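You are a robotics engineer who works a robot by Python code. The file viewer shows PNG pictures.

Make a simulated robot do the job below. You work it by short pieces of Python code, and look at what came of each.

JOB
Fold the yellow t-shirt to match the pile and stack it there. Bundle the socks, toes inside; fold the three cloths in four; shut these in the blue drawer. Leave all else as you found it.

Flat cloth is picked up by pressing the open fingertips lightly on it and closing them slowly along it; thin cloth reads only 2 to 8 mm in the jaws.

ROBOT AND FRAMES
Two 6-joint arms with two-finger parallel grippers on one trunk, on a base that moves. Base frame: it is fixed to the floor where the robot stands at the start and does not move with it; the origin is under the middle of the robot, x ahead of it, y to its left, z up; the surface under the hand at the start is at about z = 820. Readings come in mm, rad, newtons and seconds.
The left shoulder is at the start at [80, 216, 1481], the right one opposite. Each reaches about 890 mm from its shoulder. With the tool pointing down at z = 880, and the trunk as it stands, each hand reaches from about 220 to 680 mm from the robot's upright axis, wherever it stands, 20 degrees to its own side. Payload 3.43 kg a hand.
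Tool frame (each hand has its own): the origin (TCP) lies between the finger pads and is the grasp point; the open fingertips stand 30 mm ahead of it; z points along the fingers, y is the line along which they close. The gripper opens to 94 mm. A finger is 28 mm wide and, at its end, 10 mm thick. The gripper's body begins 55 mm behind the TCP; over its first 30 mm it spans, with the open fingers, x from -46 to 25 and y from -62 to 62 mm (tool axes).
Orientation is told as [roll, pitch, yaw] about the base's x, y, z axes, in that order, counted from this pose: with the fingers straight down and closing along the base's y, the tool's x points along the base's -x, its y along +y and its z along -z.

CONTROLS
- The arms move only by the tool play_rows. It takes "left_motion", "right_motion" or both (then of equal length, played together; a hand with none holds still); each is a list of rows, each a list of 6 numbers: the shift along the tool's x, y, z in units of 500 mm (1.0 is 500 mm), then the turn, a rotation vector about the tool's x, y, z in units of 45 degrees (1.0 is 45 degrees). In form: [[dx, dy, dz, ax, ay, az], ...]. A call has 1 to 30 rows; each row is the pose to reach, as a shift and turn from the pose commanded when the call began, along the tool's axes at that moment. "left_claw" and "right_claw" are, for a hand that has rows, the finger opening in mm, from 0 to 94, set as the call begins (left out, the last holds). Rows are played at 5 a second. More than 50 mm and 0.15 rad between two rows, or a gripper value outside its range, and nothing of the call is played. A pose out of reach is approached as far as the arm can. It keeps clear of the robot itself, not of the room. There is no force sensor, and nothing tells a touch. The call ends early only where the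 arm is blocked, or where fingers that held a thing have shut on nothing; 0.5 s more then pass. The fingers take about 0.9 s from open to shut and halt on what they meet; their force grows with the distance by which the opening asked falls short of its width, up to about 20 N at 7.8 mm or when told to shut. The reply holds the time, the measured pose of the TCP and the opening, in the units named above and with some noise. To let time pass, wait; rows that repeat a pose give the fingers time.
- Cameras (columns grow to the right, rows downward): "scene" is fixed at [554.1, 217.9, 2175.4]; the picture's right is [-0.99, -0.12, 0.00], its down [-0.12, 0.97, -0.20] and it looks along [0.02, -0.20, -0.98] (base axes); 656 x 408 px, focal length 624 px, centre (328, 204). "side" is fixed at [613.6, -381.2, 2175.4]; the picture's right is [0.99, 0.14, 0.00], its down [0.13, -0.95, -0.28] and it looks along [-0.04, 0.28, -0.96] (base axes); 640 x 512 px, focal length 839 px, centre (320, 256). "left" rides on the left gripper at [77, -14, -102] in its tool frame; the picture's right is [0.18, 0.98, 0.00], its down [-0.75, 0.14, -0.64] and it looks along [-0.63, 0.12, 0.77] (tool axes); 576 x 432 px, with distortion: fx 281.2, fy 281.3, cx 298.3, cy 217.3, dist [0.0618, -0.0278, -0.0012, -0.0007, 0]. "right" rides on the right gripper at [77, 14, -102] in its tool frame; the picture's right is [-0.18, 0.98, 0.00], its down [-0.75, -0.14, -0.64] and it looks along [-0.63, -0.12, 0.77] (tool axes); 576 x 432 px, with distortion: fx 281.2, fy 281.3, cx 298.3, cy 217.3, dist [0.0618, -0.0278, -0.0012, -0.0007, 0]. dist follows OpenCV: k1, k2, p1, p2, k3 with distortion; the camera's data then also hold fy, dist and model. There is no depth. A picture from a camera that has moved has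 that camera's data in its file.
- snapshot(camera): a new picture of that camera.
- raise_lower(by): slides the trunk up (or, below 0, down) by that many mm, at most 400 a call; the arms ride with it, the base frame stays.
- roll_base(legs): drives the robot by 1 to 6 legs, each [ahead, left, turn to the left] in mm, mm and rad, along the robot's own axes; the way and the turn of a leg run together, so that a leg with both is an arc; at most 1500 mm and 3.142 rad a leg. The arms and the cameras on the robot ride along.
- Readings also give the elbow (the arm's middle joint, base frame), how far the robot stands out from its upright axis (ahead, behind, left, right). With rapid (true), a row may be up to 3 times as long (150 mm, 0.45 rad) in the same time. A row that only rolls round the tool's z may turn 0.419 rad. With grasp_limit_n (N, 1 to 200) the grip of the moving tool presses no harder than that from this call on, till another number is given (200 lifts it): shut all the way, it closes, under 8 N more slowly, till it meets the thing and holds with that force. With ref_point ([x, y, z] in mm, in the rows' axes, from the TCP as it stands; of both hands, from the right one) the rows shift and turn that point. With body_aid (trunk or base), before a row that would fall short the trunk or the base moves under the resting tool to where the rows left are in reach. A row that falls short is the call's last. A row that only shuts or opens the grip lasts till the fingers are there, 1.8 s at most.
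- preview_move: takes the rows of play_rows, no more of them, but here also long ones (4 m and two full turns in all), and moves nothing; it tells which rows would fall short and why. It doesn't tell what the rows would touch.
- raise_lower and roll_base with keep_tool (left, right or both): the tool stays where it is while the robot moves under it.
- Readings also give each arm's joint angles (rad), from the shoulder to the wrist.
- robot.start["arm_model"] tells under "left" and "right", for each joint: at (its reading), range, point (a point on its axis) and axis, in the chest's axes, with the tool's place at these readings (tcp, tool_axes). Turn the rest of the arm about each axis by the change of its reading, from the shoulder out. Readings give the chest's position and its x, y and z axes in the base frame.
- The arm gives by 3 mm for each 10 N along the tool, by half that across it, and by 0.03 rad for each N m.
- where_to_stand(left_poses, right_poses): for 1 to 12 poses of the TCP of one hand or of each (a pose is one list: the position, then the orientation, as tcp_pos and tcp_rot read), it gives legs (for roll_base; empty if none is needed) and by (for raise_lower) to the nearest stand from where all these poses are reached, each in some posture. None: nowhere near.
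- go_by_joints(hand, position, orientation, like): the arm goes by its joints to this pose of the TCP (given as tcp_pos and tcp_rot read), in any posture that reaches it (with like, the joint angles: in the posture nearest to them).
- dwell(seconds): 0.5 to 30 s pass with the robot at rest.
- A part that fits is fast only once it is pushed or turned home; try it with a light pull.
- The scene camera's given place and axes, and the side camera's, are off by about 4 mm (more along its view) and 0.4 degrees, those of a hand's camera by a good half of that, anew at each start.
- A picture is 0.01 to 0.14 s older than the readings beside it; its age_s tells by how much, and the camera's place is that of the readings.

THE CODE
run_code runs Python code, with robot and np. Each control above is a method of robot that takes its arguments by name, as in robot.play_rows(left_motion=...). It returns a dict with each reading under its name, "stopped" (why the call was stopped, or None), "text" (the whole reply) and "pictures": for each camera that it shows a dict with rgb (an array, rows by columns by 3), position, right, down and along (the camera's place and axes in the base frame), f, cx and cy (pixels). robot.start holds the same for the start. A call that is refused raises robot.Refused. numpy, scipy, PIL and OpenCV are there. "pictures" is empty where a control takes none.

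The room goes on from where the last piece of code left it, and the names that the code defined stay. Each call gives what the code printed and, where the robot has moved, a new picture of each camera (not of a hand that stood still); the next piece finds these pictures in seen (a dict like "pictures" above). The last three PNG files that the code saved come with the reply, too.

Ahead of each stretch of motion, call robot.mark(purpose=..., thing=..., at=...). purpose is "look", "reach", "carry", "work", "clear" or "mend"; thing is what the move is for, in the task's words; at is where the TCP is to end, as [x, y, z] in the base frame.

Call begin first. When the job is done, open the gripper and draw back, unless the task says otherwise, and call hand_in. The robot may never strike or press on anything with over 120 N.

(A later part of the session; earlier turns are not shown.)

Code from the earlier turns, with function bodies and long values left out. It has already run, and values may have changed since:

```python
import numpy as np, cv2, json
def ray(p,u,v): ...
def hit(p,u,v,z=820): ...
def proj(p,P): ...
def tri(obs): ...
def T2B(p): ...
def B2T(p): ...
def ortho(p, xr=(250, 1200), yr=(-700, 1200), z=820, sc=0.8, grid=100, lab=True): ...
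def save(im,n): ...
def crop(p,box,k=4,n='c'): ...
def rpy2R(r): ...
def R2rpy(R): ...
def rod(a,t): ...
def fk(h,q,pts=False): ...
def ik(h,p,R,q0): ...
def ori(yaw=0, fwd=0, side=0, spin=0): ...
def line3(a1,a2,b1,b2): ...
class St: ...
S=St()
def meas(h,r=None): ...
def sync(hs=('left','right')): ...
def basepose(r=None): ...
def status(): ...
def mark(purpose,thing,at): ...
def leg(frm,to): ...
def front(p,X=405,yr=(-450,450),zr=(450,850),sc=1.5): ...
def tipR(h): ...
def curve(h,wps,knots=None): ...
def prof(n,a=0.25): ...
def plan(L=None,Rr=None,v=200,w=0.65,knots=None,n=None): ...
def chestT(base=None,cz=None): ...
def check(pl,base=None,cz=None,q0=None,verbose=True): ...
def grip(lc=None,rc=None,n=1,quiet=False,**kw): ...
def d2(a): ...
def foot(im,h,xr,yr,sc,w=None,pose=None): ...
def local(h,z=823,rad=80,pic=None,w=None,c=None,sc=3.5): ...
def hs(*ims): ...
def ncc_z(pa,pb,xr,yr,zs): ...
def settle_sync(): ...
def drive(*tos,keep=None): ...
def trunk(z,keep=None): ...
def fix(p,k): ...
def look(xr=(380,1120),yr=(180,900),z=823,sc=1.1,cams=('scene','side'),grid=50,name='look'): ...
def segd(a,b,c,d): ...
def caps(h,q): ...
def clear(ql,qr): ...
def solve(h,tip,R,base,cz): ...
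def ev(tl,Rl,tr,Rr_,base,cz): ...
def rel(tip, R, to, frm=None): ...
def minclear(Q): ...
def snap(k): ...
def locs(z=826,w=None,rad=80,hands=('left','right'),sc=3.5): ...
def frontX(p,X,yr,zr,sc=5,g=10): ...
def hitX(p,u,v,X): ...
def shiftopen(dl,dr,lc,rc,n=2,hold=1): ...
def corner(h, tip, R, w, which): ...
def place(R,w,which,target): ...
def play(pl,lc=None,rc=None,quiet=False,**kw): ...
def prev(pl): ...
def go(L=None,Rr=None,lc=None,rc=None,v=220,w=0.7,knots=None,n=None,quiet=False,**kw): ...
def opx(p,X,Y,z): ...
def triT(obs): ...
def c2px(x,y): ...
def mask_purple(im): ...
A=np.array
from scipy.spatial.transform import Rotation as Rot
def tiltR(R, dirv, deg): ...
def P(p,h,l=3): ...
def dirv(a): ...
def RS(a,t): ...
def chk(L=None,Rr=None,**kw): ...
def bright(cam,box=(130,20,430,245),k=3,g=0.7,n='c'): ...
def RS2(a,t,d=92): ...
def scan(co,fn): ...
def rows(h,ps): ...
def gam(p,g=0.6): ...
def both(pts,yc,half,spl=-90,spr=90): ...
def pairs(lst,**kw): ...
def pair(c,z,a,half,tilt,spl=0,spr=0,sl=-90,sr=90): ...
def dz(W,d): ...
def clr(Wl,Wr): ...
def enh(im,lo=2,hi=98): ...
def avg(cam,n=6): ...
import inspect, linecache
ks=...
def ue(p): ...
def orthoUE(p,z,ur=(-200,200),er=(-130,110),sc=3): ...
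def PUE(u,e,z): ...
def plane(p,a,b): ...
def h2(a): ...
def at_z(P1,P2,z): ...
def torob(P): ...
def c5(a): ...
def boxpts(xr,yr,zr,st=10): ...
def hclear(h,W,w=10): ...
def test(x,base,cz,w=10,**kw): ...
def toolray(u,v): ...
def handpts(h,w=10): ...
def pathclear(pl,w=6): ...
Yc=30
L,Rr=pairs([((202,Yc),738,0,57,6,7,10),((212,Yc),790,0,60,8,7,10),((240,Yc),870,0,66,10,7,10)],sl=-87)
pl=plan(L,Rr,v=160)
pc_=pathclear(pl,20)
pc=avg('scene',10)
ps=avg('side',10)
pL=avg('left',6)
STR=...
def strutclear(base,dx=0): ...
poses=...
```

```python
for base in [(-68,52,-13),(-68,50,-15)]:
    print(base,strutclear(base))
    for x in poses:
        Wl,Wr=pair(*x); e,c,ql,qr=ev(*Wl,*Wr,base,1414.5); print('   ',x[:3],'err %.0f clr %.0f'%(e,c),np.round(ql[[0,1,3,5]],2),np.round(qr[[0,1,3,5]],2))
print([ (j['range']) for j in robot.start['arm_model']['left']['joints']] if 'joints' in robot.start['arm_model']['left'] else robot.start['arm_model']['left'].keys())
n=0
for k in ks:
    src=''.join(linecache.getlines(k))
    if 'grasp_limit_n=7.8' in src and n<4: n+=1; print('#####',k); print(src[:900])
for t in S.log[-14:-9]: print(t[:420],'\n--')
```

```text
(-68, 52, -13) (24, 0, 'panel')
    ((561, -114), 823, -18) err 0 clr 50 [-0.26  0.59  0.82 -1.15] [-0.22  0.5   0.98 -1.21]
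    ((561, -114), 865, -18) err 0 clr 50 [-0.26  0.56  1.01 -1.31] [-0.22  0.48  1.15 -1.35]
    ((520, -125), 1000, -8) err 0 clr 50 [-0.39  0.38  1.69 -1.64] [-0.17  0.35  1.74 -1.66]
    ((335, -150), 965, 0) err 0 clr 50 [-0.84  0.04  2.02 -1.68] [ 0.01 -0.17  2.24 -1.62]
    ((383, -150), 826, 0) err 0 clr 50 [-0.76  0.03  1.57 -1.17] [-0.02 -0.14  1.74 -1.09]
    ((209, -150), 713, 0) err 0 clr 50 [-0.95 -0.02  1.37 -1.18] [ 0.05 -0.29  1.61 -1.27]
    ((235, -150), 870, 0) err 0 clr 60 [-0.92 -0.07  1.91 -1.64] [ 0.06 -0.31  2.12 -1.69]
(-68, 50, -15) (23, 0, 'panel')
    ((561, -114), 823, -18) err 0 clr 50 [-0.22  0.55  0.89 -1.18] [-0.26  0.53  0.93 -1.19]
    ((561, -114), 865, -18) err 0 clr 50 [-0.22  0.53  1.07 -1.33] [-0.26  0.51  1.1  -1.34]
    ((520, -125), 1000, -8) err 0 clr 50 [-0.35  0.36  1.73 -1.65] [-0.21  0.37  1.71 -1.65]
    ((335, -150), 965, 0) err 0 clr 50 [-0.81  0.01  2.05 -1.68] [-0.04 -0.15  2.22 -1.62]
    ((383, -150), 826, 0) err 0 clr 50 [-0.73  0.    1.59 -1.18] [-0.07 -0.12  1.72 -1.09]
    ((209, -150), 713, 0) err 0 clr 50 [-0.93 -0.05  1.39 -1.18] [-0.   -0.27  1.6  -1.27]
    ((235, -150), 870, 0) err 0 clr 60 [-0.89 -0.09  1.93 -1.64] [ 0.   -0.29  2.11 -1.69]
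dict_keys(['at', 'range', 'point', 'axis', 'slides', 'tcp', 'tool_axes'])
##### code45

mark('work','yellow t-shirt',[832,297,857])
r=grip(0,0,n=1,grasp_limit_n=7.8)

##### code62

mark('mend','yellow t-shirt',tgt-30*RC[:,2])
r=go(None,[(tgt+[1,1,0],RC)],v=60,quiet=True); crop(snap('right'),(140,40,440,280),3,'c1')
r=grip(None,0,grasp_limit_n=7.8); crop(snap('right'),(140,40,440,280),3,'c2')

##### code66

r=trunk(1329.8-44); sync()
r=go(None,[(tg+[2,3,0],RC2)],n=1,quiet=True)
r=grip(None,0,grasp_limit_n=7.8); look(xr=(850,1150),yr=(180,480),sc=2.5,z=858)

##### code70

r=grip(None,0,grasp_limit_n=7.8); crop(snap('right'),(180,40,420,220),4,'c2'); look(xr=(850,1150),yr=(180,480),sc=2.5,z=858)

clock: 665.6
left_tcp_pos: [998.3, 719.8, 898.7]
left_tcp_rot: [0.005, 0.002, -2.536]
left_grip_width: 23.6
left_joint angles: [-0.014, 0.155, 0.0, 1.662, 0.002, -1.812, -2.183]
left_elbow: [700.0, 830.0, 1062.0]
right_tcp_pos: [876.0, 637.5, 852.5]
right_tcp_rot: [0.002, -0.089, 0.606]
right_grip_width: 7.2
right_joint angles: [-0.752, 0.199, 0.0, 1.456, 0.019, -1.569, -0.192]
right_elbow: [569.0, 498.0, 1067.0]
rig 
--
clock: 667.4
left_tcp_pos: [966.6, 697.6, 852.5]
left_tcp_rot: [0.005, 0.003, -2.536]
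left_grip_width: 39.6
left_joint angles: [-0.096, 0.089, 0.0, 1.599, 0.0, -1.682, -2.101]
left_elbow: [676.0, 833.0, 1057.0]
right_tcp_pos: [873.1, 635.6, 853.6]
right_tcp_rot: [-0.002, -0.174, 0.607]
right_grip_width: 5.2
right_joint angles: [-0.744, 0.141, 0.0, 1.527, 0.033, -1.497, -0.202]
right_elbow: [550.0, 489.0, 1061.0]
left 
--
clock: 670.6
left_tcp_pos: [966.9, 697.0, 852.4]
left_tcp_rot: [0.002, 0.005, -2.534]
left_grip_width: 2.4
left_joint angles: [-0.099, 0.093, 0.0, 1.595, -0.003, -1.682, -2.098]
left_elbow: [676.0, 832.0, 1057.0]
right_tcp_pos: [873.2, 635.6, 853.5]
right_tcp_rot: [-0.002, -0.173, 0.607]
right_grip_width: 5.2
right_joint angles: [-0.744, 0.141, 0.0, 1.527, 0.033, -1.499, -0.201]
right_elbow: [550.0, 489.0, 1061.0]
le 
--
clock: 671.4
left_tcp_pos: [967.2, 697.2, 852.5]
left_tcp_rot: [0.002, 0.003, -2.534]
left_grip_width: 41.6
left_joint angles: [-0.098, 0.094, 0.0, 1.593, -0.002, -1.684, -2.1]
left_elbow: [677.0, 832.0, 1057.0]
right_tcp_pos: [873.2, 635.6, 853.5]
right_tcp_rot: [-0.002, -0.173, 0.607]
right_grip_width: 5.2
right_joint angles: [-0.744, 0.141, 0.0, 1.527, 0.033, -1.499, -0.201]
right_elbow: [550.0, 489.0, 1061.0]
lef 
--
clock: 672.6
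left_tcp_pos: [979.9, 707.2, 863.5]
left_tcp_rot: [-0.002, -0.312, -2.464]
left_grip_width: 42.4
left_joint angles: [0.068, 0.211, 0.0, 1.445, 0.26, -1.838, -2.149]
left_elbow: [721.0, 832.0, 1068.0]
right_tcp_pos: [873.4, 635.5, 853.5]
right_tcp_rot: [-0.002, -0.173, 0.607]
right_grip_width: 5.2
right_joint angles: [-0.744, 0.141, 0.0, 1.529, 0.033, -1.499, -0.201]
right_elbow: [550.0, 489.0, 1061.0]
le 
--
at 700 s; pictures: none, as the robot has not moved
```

```python
mark('reach','pink cloth',[552,-111,892])
drive((-68,50,-15))
L,Rr=pairs([((390,-75),886,-16,59,11,8,8),((552,-111),864,-18,57,11,8,8)])
assert chk(L,Rr,v=220)
go(L,Rr,lc=34,rc=34,v=220,grasp_limit_n=200)
bright('left',box=(170,40,450,250),k=4,g=1.5,n='c1'); bright('right',box=(130,40,410,250),k=4,g=1.1,n='c2')
```

```text
t 701.0 stopped None base [-66.4  47.2 -14.8] chest z 1414.5
  left tip [241.87  29.16 869.67] err [ 0.29 -0.29 -0.1 ] roterr [ 0.02  0.02 -0.  ] w 18.0 q [-0.6  -0.37  0.    2.17  0.   -1.59 -0.93]
  right tip [207.97 -98.29 869.68] err [ 0.28 -0.29 -0.13] roterr [ 0.02  0.02 -0.  ] w 18.0 q [-0.52 -0.4   0.    2.19  0.06 -1.55 -1.06]
left n 10 maxerr 0.0 bad [] 
   qmin [-0.57 -0.33  0.    1.07  0.01 -1.66 -1.42] qmax [-0.22  0.53  0.    2.15  0.11 -1.39 -0.97] maxstep 0.18
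right n 10 maxerr 0.0 bad [] 
   qmin [-0.5  -0.36  0.    1.11  0.06 -1.66 -1.28] qmax [-0.26  0.5   0.    2.17  0.08 -1.39 -1.08] maxstep 0.18
True (8, (np.float64(50.01288655157538), 'body', 'body'))
t 703.4 stopped None base [-66.4  47.2 -14.8] chest z 1414.5
  left tip [570.25 -57.33 863.94] err [ 0.65 -0.51 -0.06] roterr [-0.05  0.01 -0.08] w 34.4 q [-0.22  0.53  0.    1.07  0.11 -1.39 -1.43]
  right tip [ 534.38 -165.19  863.82] err [ 0.14 -0.13 -0.16] roterr [0.26 0.27 0.18] w 34.0 q [-0.26  0.51  0.    1.1   0.08 -1.39 -1.28]
at 703 s; pictures: scene, right, left, side, c1.png, c2.png
```

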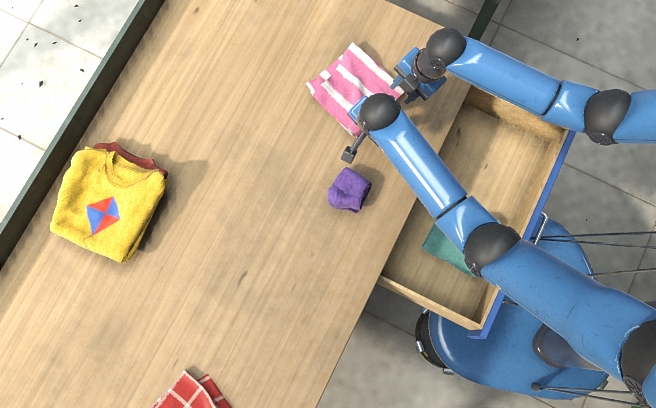

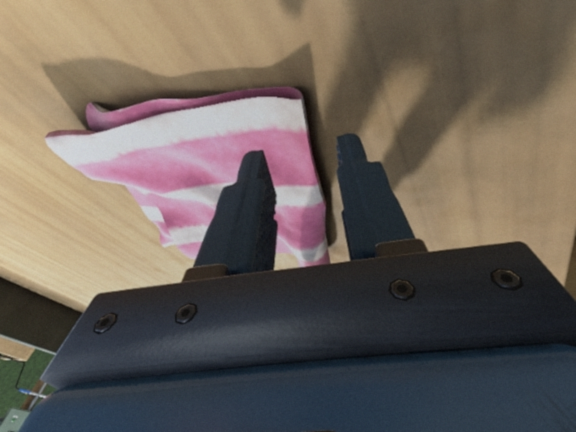

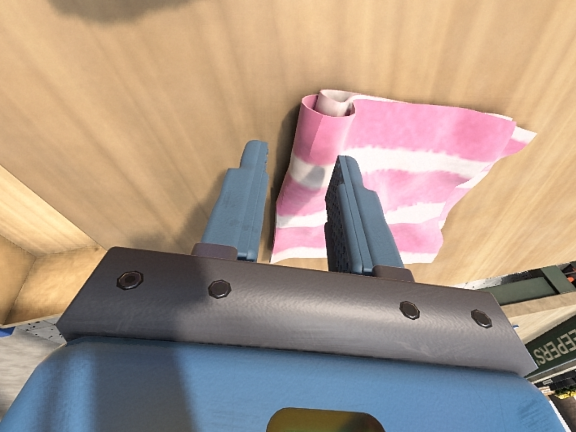

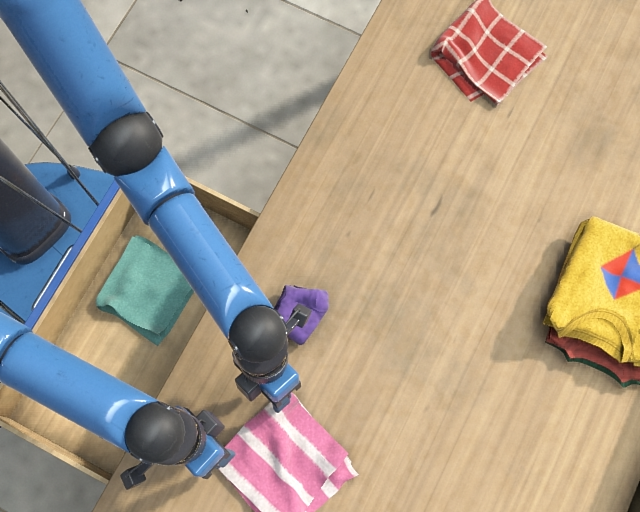

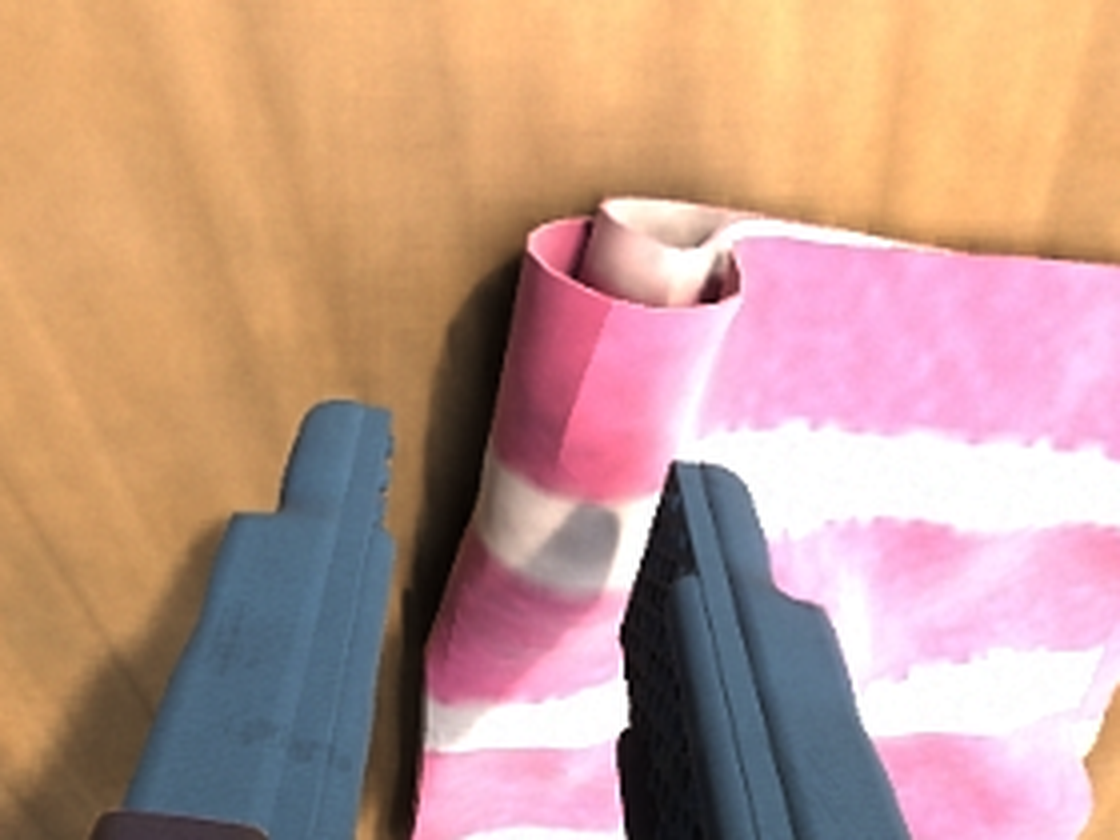

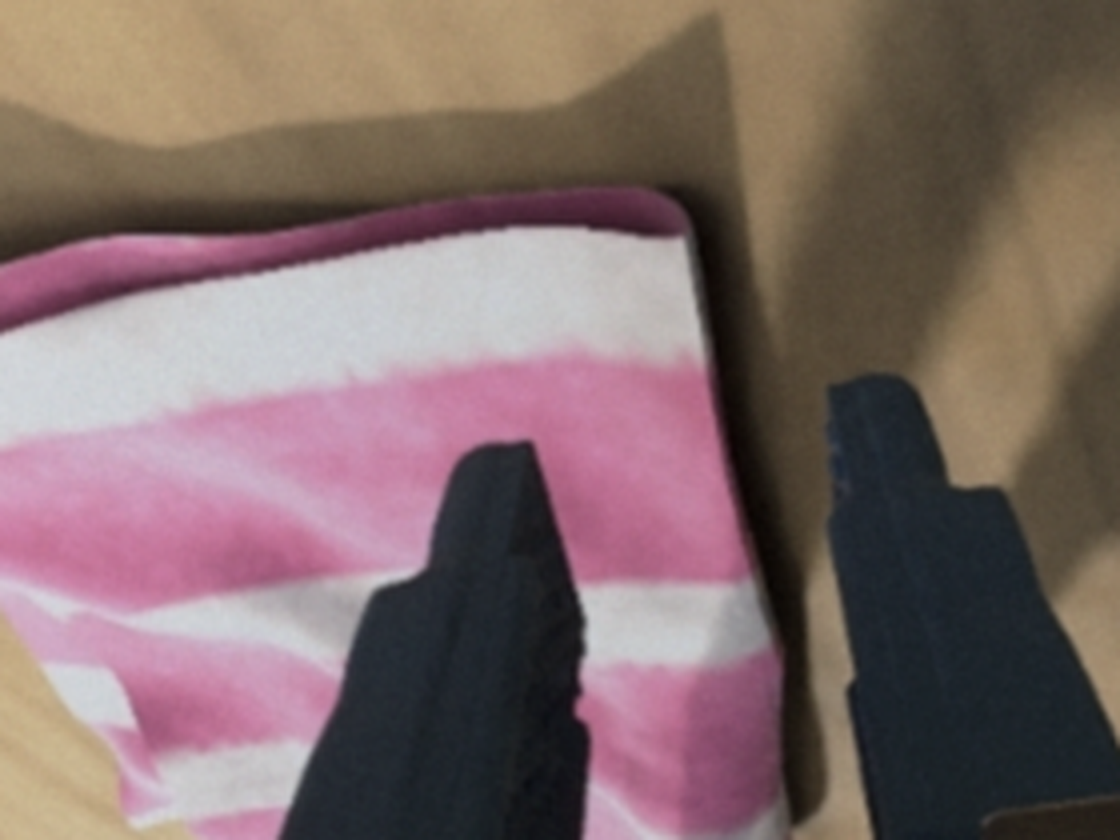

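```python
c0=A([552,-111,0.]); U=dirv(-18); E=dirv(72)
pL=avg('left',6); pR=avg('right',6); ps=avg('side',6); pc=avg('scene',6)
def uez(p): return tuple(np.round([(p-c0)@U,(p-c0)@E,p[2]],1))
def one(p,u,v,e):
    o,d=ray(p,u,v); o=B2T(o); d=B2T(d); s=(e-(o-c0)@E)/(d@E); return uez(o+d*s)
def cl(x,y): return 170+x/4-.4,40+y/4-.4
print('bottom edge',uez(B2T(hit(pL,*cl(600,212),821.5))),uez(B2T(hit(pL,*cl(680,200),821.5))),uez(B2T(hit(pL,*cl(590,217),821.5))),uez(B2T(hit(pL,*cl(900,250),824))))
for e in (76,80):
    print('outer',[one(pL,*cl(*a),e) for a in [(585,217),(545,225),(527,245),(560,280),(612,302),(680,308),(735,298),(741,280),(735,245)]])
for e in (84,):
    print('inner',[one(pL,*cl(*a),e) for a in [(680,200),(615,199),(602,208),(630,232),(680,248),(705,240),(740,220)]])
def cr(x,y): return 130+x/4-.4,40+y/4-.4
print('R corner top',triT([(pR,*cr(686,238)),(pc,405,90)]),uez(triT([(pR,*cr(686,238)),(pc,405,90)])[0]))
print('R corner L/R',uez(triT([(pR,*cr(686,238)),(pL,272,262)])[0]))
print('R front',[uez(B2T(hit(pR,*cr(*a),z))) for a,z in [((670,190),822),((692,225),828),((715,400),830),((750,560),830)]])
print('L front',[uez(B2T(hit(pL,*cl(*a),z))) for a,z in [((512,330),830),((490,450),830),((428,650),829),((415,830),829)]])
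```

```text
bottom edge (np.float64(16.6), np.float64(78.6), np.float64(821.5)) (np.float64(28.1), np.float64(81.5), np.float64(821.5)) (np.float64(15.2), np.float64(77.7), np.float64(821.5)) (np.float64(64.4), np.float64(78.6), np.float64(824.0))
outer [(np.float64(15.7), np.float64(76.0), np.float64(817.8)), (np.float64(8.8), np.float64(76.0), np.float64(821.7)), (np.float64(4.9), np.float64(76.0), np.float64(828.2)), (np.float64(8.0), np.float64(76.0), np.float64(837.1)), (np.float64(14.5), np.float64(76.0), np.float64(841.8)), (np.float64(24.3), np.float64(76.0), np.float64(841.8)), (np.float64(33.8), np.float64(76.0), np.float64(837.8)), (np.float64(36.3), np.float64(76.0), np.float64(832.5)), (np.float64(38.6), np.float64(76.0), np.float64(821.9))]
outer [(np.float64(12.9), np.float64(80.0), np.float64(826.6)), (np.float64(6.3), np.float64(80.0), np.float64(830.2)), (np.float64(2.7), np.float64(80.0), np.float64(836.4)), (np.float64(5.6), np.float64(80.0), np.float64(844.9)), (np.float64(11.7), np.float64(80.0), np.float64(849.2)), (np.float64(21.1), np.float64(80.0), np.float64(849.3)), (np.float64(30.0), np.float64(80.0), np.float64(845.5)), (np.float64(32.4), np.float64(80.0), np.float64(840.4)), (np.float64(34.6), np.float64(80.0), np.float64(830.4))]
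inner [(np.float64(25.8), np.float64(84.0), np.float64(827.2)), (np.float64(15.7), np.float64(84.0), np.float64(829.1)), (np.float64(13.1), np.float64(84.0), np.float64(832.2)), (np.float64(15.7), np.float64(84.0), np.float64(838.3)), (np.float64(22.0), np.float64(84.0), np.float64(841.3)), (np.float64(26.3), np.float64(84.0), np.float64(838.4)), (np.float64(33.6), np.float64(84.0), np.float64(831.4))]
R corner top (array([ 527.28, -184.32,  828.78]), array([0.1, 0.1])) (np.float64(-0.9), np.float64(-77.4), np.float64(828.8))
R corner L/R (np.float64(1.5), np.float64(-80.0), np.float64(835.2))
R front [(np.float64(2.0), np.float64(-81.0), np.float64(822.0)), (np.float64(-1.7), np.float64(-78.7), np.float64(828.0)), (np.float64(-1.1), np.float64(-52.3), np.float64(830.0)), (np.float64(-2.3), np.float64(-19.4), np.float64(830.0))]
L front [(np.float64(4.7), np.float64(64.0), np.float64(830.0)), (np.float64(4.9), np.float64(42.6), np.float64(830.0)), (np.float64(0.8), np.float64(-5.1), np.float64(829.0)), (np.float64(5.4), np.float64(-65.5), np.float64(829.0))]
at 703 s; pictures: none, as the robot has not moved
```

```python
(_,RLk),(_,RRk)=pair((0,0),0,-18,57,8,2,10)
PLk=PUE(18.5,60,824.6); PRk=PUE(10,-57,824.8)
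L=[(PUE(16,60,848),RLk),(PLk,RLk)]; Rr=[(PUE(8,-57,846),RRk),(PRk,RRk)]
assert chk(L,Rr,v=60)
mark('reach','pink cloth',PRk+A([0,0,30]))
go(L,Rr,lc=41,rc=30,v=60)
bright('left',box=(200,70,420,240),k=5,g=1.3,n='c1'); bright('right',box=(180,70,400,240),k=5,g=0.9,n='c2')
```

```text
left n 6 maxerr 0.0 bad [] 
   qmin [-0.25  0.55  0.    0.63  0.01 -1.38 -1.42] qmax [-0.23  0.71  0.    1.03  0.09 -1.2  -1.38] maxstep 0.10
right n 6 maxerr 0.0 bad [] 
   qmin [-0.25  0.52  0.    0.81  0.09 -1.38 -1.33] qmax [-0.23  0.61  0.    1.07  0.14 -1.24 -1.29] maxstep 0.07
True (5, (np.float64(46.02904463574474), 'body', 'body'))
t 705.3 stopped None base [-66.4  47.2 -14.8] chest z 1414.6
  left tip [587.87 -59.75 825.32] err [-0.37 -0.1   0.71] roterr [ 0.03 -0.21 -0.13] w 41.2 q [-0.25  0.71  0.    0.64  0.01 -1.2  -1.38]
  right tip [ 544.13 -168.18  825.85] err [0.19 0.13 1.04] roterr [-0.01 -0.07 -0.03] w 30.0 q [-0.23  0.61  0.    0.82  0.14 -1.24 -1.33]
at 705 s; pictures: scene, right, left, side, c1.png, c2.png
```

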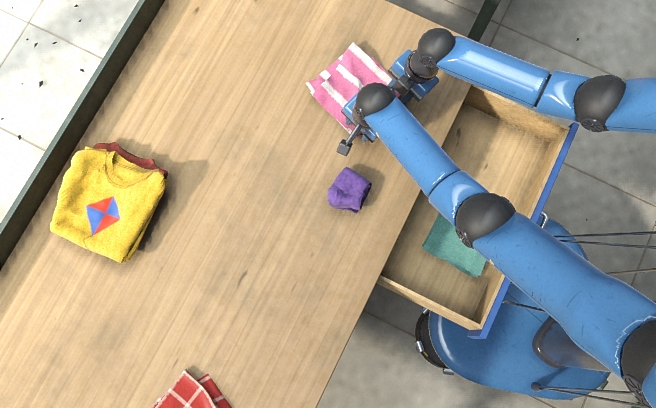

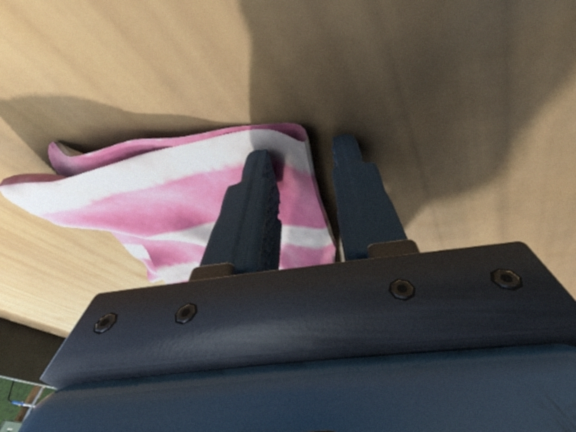

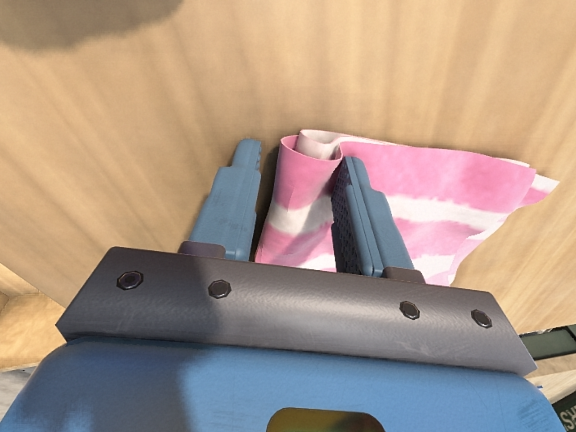

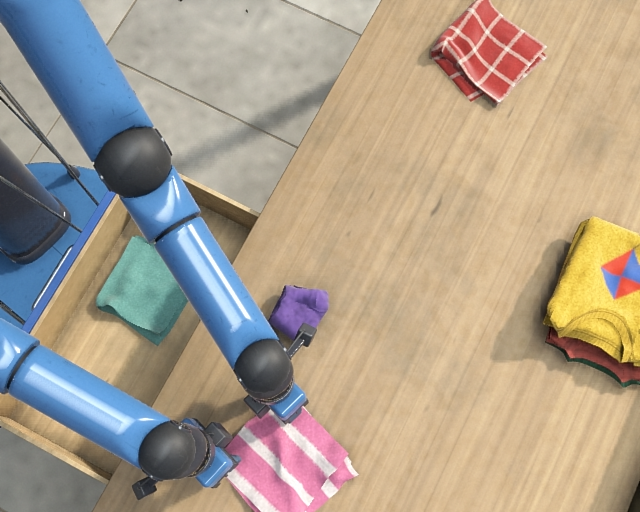

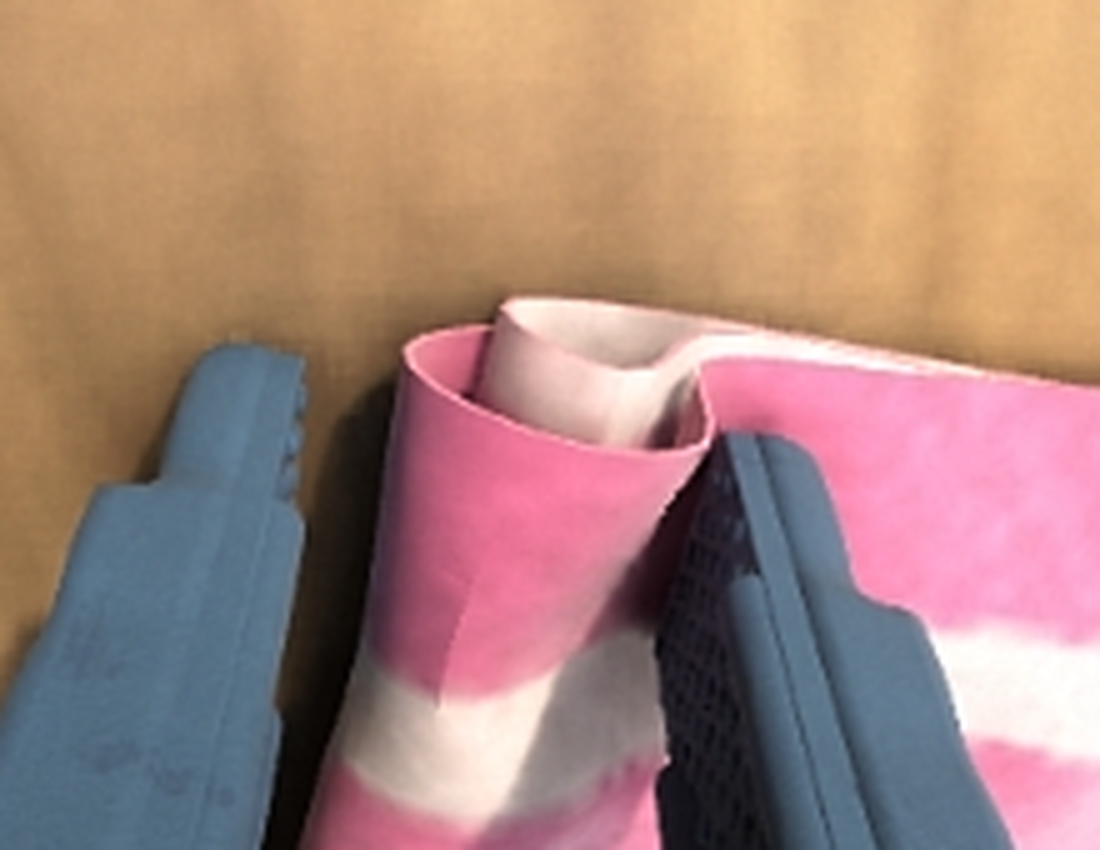

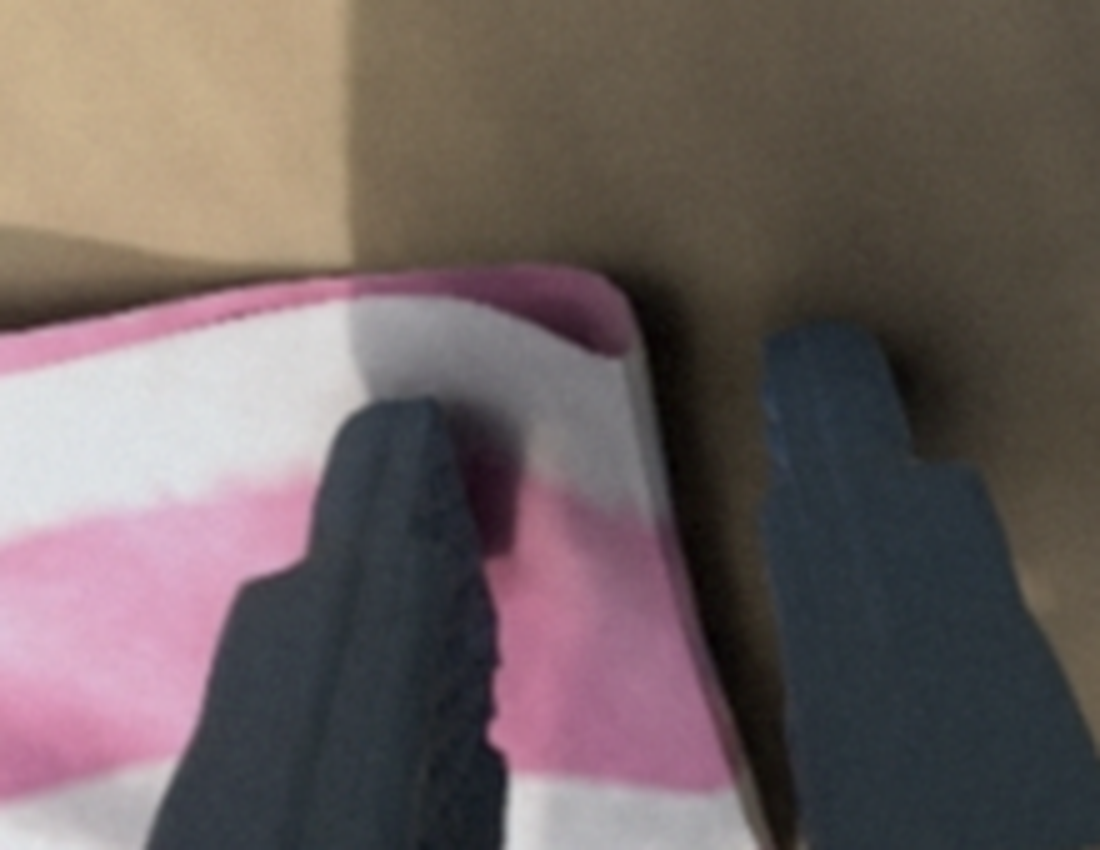

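```python
mark('work','pink cloth',PRk+A([0,0,30]))
def shift(dl,dr,lc,rc,dzl=0,dzr=0,n=2,**kw):
    (tl,Rl),(tr,Rr_)=tipR('left'),tipR('right')
    pl={'left':[(tl+(U*dl+A([0,0,dzl]))*(i+1)/n-30*Rl[:,2],Rl) for i in range(n)],'right':[(tr+(U*dr+A([0,0,dzr]))*(i+1)/n-30*Rr_[:,2],Rr_) for i in range(n)]}
    return play(pl,lc,rc,**kw)
shift(9.5,8,22,14,-0.5,0.2)
bright('left',box=(220,90,400,220),k=6,g=1.3,n='c1'); bright('right',box=(210,90,390,220),k=6,g=0.8,n='c2')
```

```text
t 706.4 stopped None base [-66.4  47.2 -14.8] chest z 1414.5
  left tip [597.05 -62.68 824.62] err [-0.22 -0.09  0.51] roterr [ 0.03 -0.21 -0.13] w 22.0 q [-0.25  0.78  0.    0.51  0.01 -1.14 -1.38]
  right tip [ 551.98 -170.79  824.74] err [ 0.5  -0.03 -0.26] roterr [ 0.02  0.04 -0.01] w 14.0 q [-0.23  0.65  0.    0.74  0.14 -1.21 -1.34]
at 706 s; pictures: scene, right, left, side, c1.png, c2.png
```

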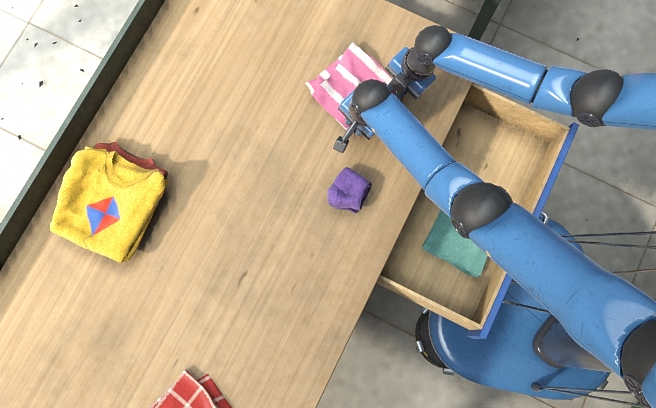

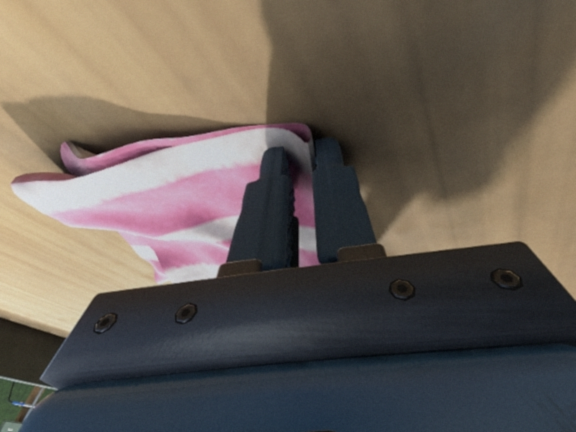

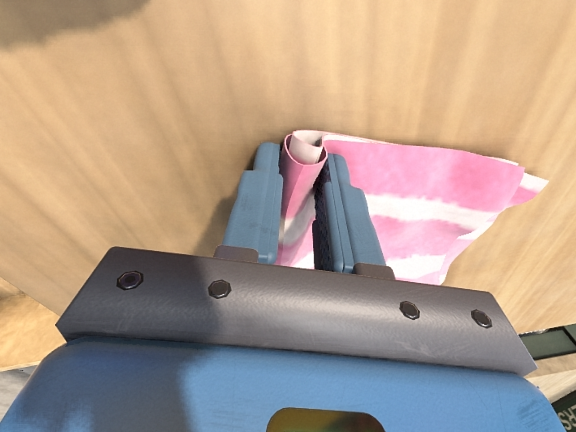

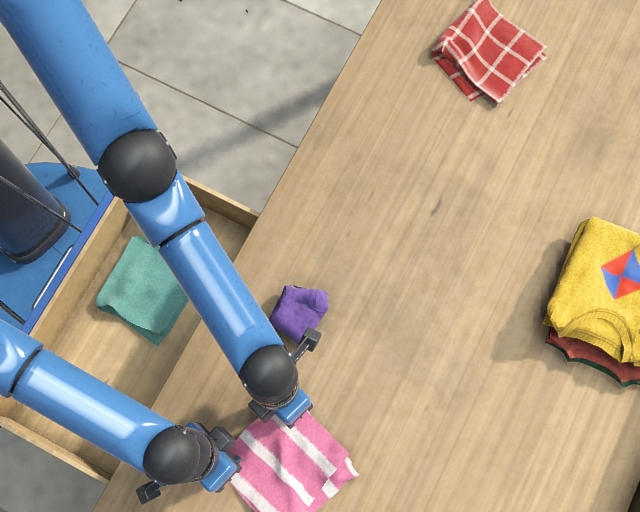

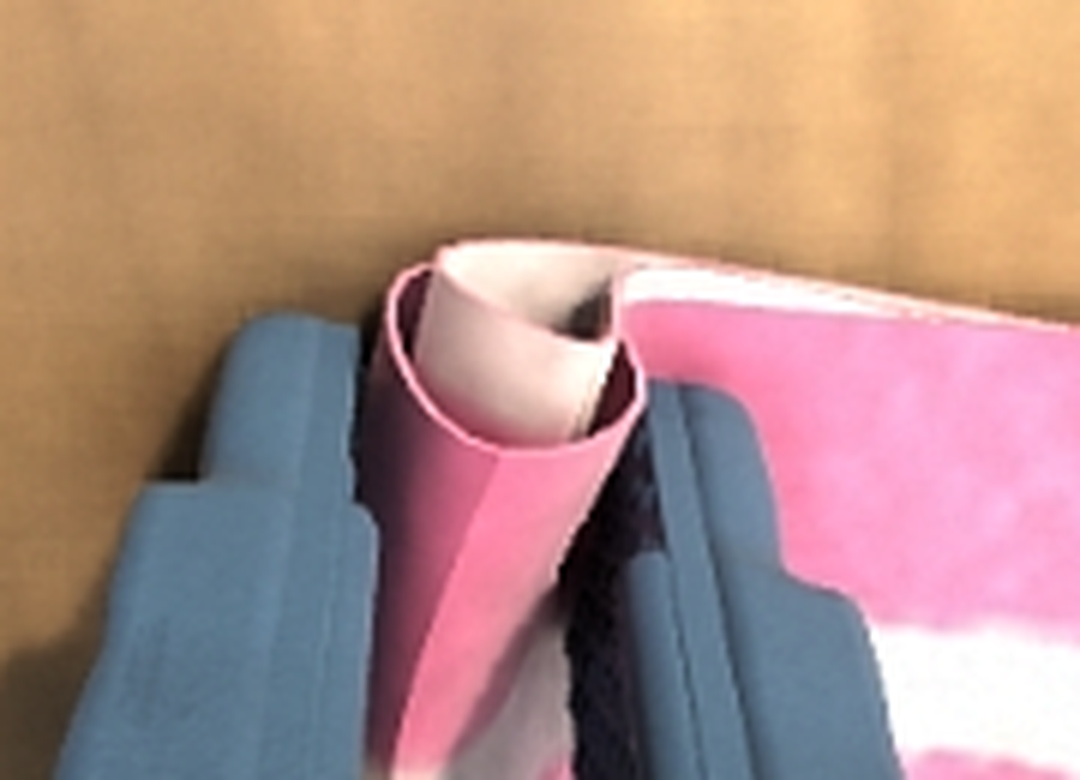

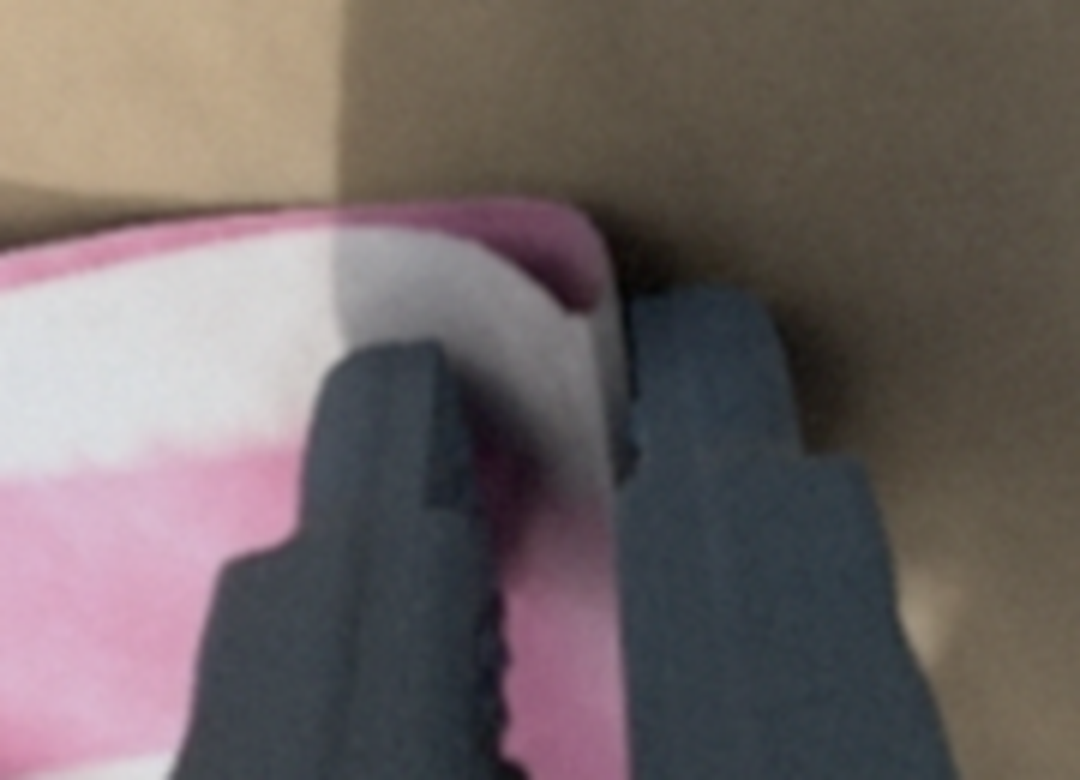

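```python
shift(7.5,4.5,0,0,-0.6,-0.6,n=3)
bright('left',box=(220,90,400,220),k=6,g=1.3,n='c1'); bright('right',box=(210,90,390,220),k=6,g=0.8,n='c2')
```

```text
t 708.4 stopped None base [-66.4  47.2 -14.8] chest z 1414.6
  left tip [605.86 -65.84 827.96] err [ 1.17 -0.94  4.41] roterr [ 0.03 -0.75 -0.11] w 7.2 q [-0.25  0.86  0.    0.35  0.   -1.06 -1.38]
  right tip [ 555.38 -172.18  824.55] err [-0.44 -0.01  0.14] roterr [-0.01 -0.07 -0.03] w 5.6 q [-0.23  0.67  0.    0.69  0.14 -1.19 -1.34]
at 708 s; pictures: scene, right, left, side, c1.png, c2.png
```

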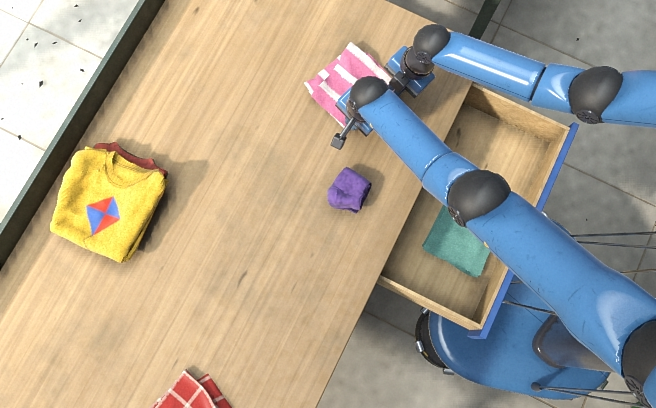

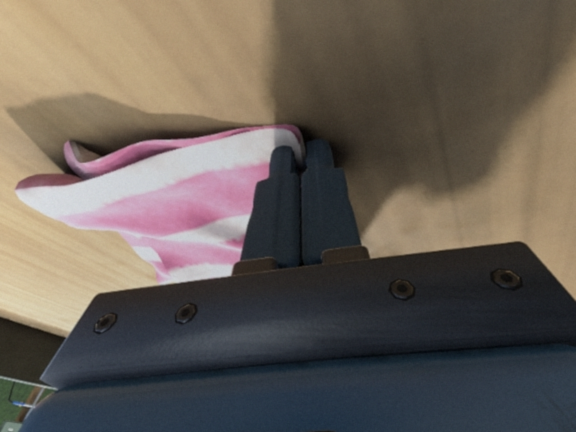

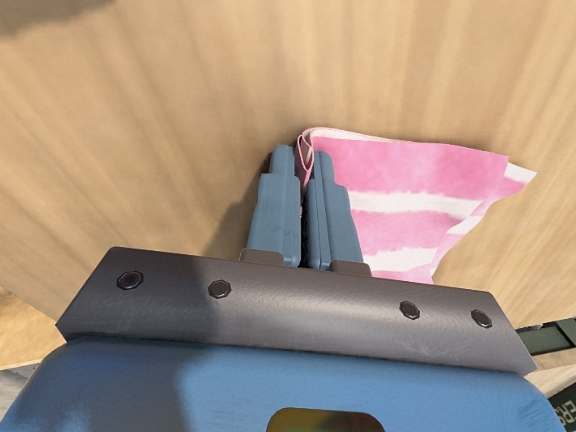

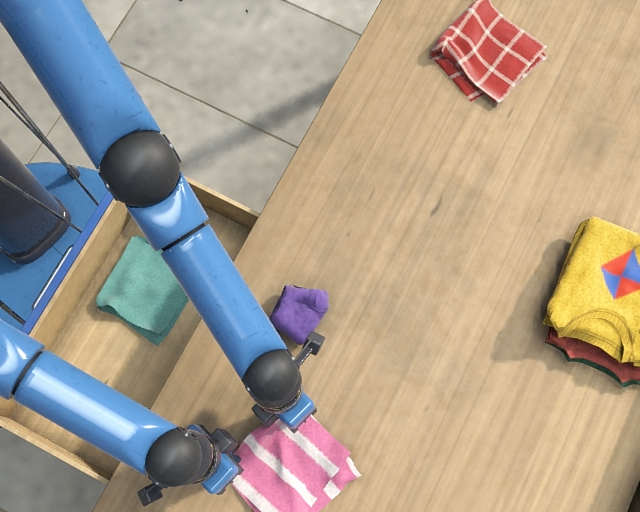

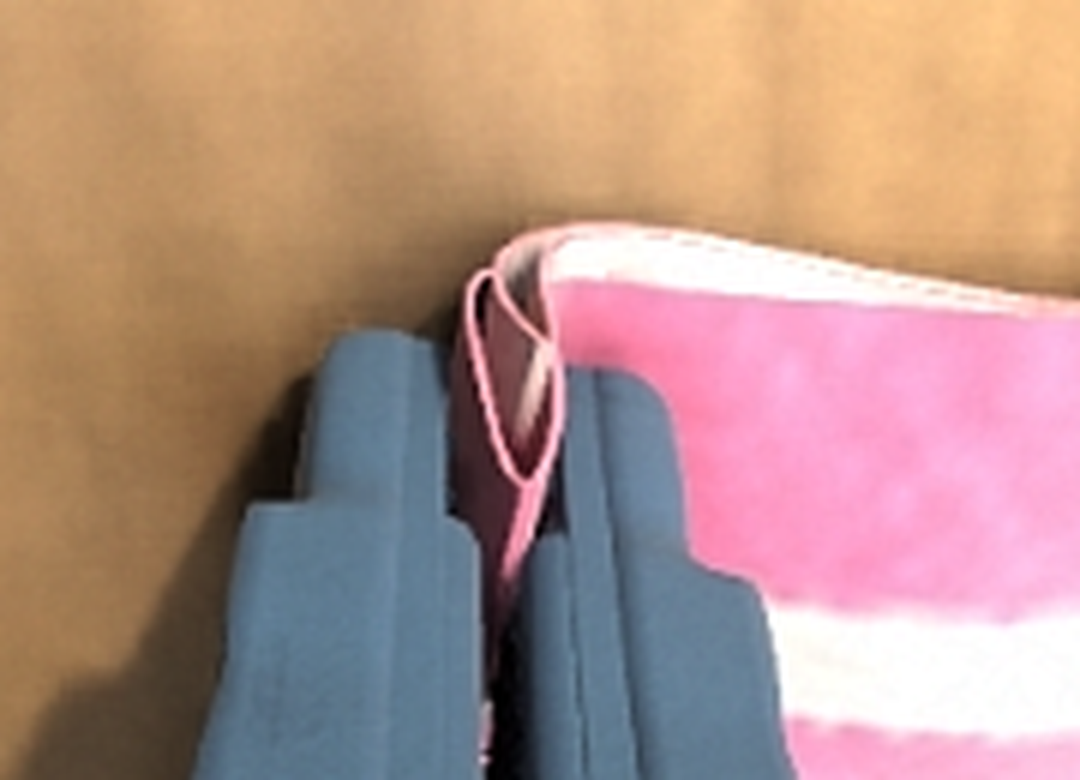

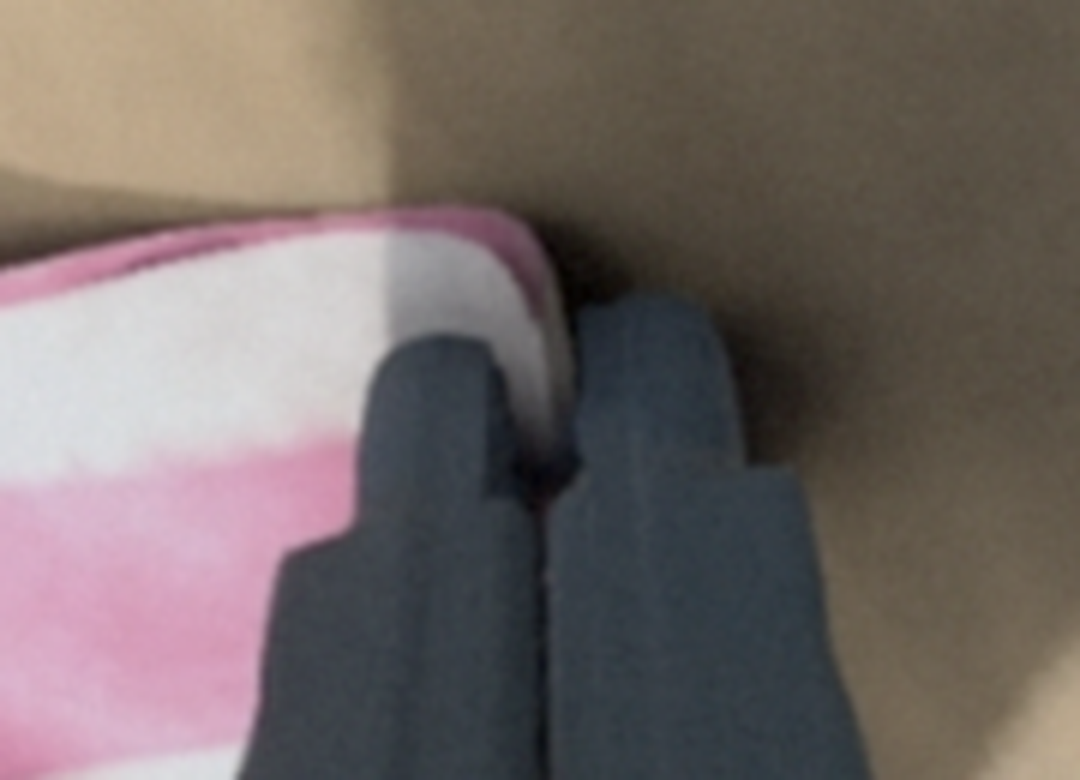

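```python
p=avg('left',10); pm,Rm=meas('left')
def tp(x_,y_,xs):
    o,d=toolray(220+x_/6-.42,90+y_/6-.42); return [np.round(o+d*(x-o[0])/d[0]-A([0,0,30]),1) for x in xs]
for nm,a,xs in (('tip L',(420,340),(14,)),('tip R',(590,368),(14,)),('rim L',(455,518),(14,)),('outer crest',(522,482),(14,16.5,19)),('outer base',(485,272),(14,16.5,19)),('inner crest',(550,345),(19,21.5,24)),('inner base',(520,240),(19,21.5,24)),('crest line',(500,640),(0,7,14))):
    print(nm,tp(*a,xs))
q=dict(p); q['rgb']=np.clip((p['rgb']/255)**0.9*255,0,255).astype(np.uint8); crop(q,(280,118,330,225),11,'c1')
pc=avg('scene',6); ps=avg('side',6)
save(hs(ortho(pc,(560,770),(-280,-30),828,2.4,20),ortho(ps,(560,770),(-280,-30),828,2.4,20)),'o')
```

```text
tip L [array([14. , -7.1, -4.7])]
tip R [array([14. ,  7.1, -4.3])]
rim L [array([ 14.,  -4., -31.])]
outer crest [array([ 14. ,   0.9, -24.5]), array([ 16.5,   0.3, -28.9]), array([ 19. ,  -0.3, -33.3])]
outer base [array([14. , -1.6, 10.7]), array([16.5, -2.1,  4.9]), array([19. , -2.6, -0.9])]
inner crest [array([ 19. ,   2.4, -12.1]), array([ 21.5,   1.6, -17.4]), array([ 24. ,   0.9, -22.7])]
inner base [array([19. ,  0.4,  6.8]), array([21.5, -0.2,  0.6]), array([24. , -0.9, -5.6])]
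crest line [array([  0. ,   2.1, -24.7]), array([  7. ,   0.6, -34.7]), array([ 14. ,  -0.9, -44.7])]
at 708 s; pictures: c1.png, o.png
```

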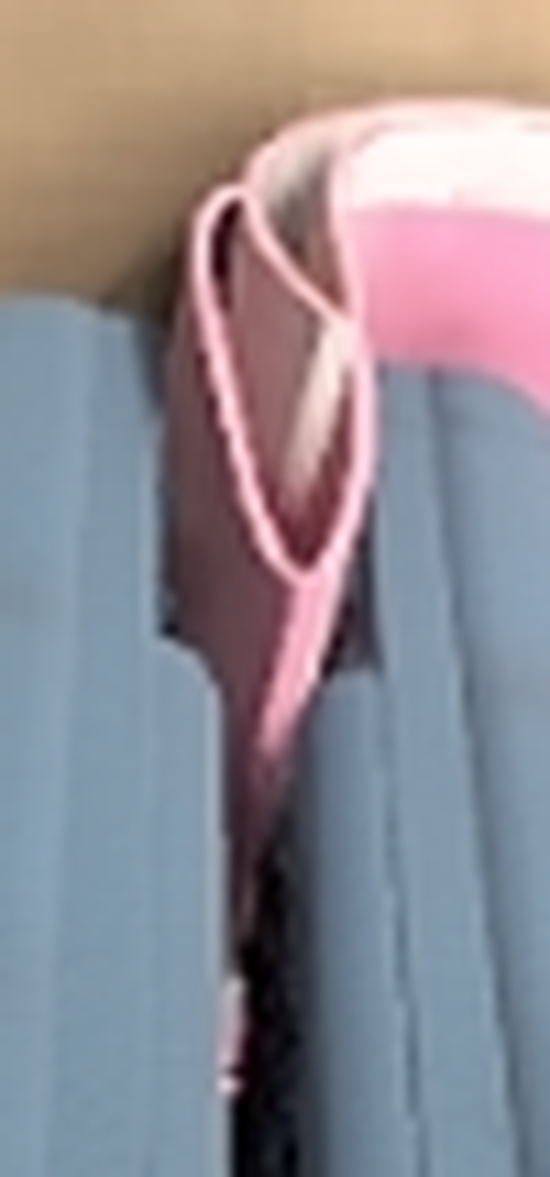

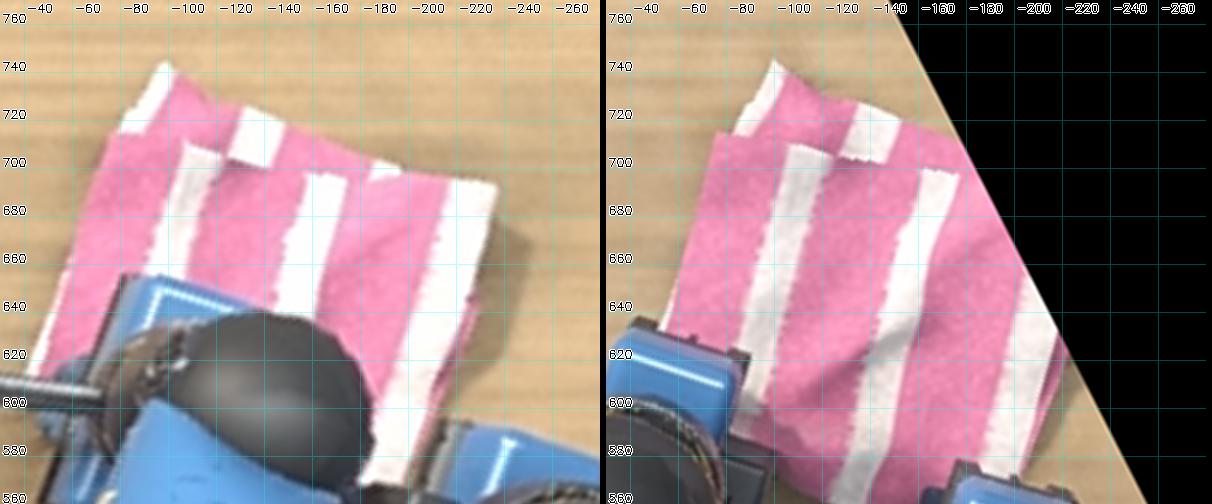

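```python
tl,Rl=tipR('left')
go([(A([tl[0],tl[1],832.8]),Rl)],None,lc=12,n=3,quiet=True)
grip(0,None)
p=avg('left',8); q=dict(p); q['rgb']=np.clip((p['rgb']/255)**0.9*255,0,255).astype(np.uint8); crop(q,(275,112,335,215),10,'c1')
```

```text
t 714.6 stopped None base [-66.4  47.2 -14.8] chest z 1414.5
  left tip [604.33 -65.22 833.12] err [-0.01 -0.29  0.31] roterr [-0.05 -0.06 -0.02] w 6.4 q [-0.25  0.82  0.    0.46  0.01 -1.13 -1.39]
  right tip [ 556.95 -172.56  824.14] err [ 1.18 -0.4  -0.26] roterr [ 0.02  0.04 -0.13] w 5.6 q [-0.22  0.68  0.    0.69  0.14 -1.19 -1.34]
at 715 s; pictures: scene, left, side, c1.png
```

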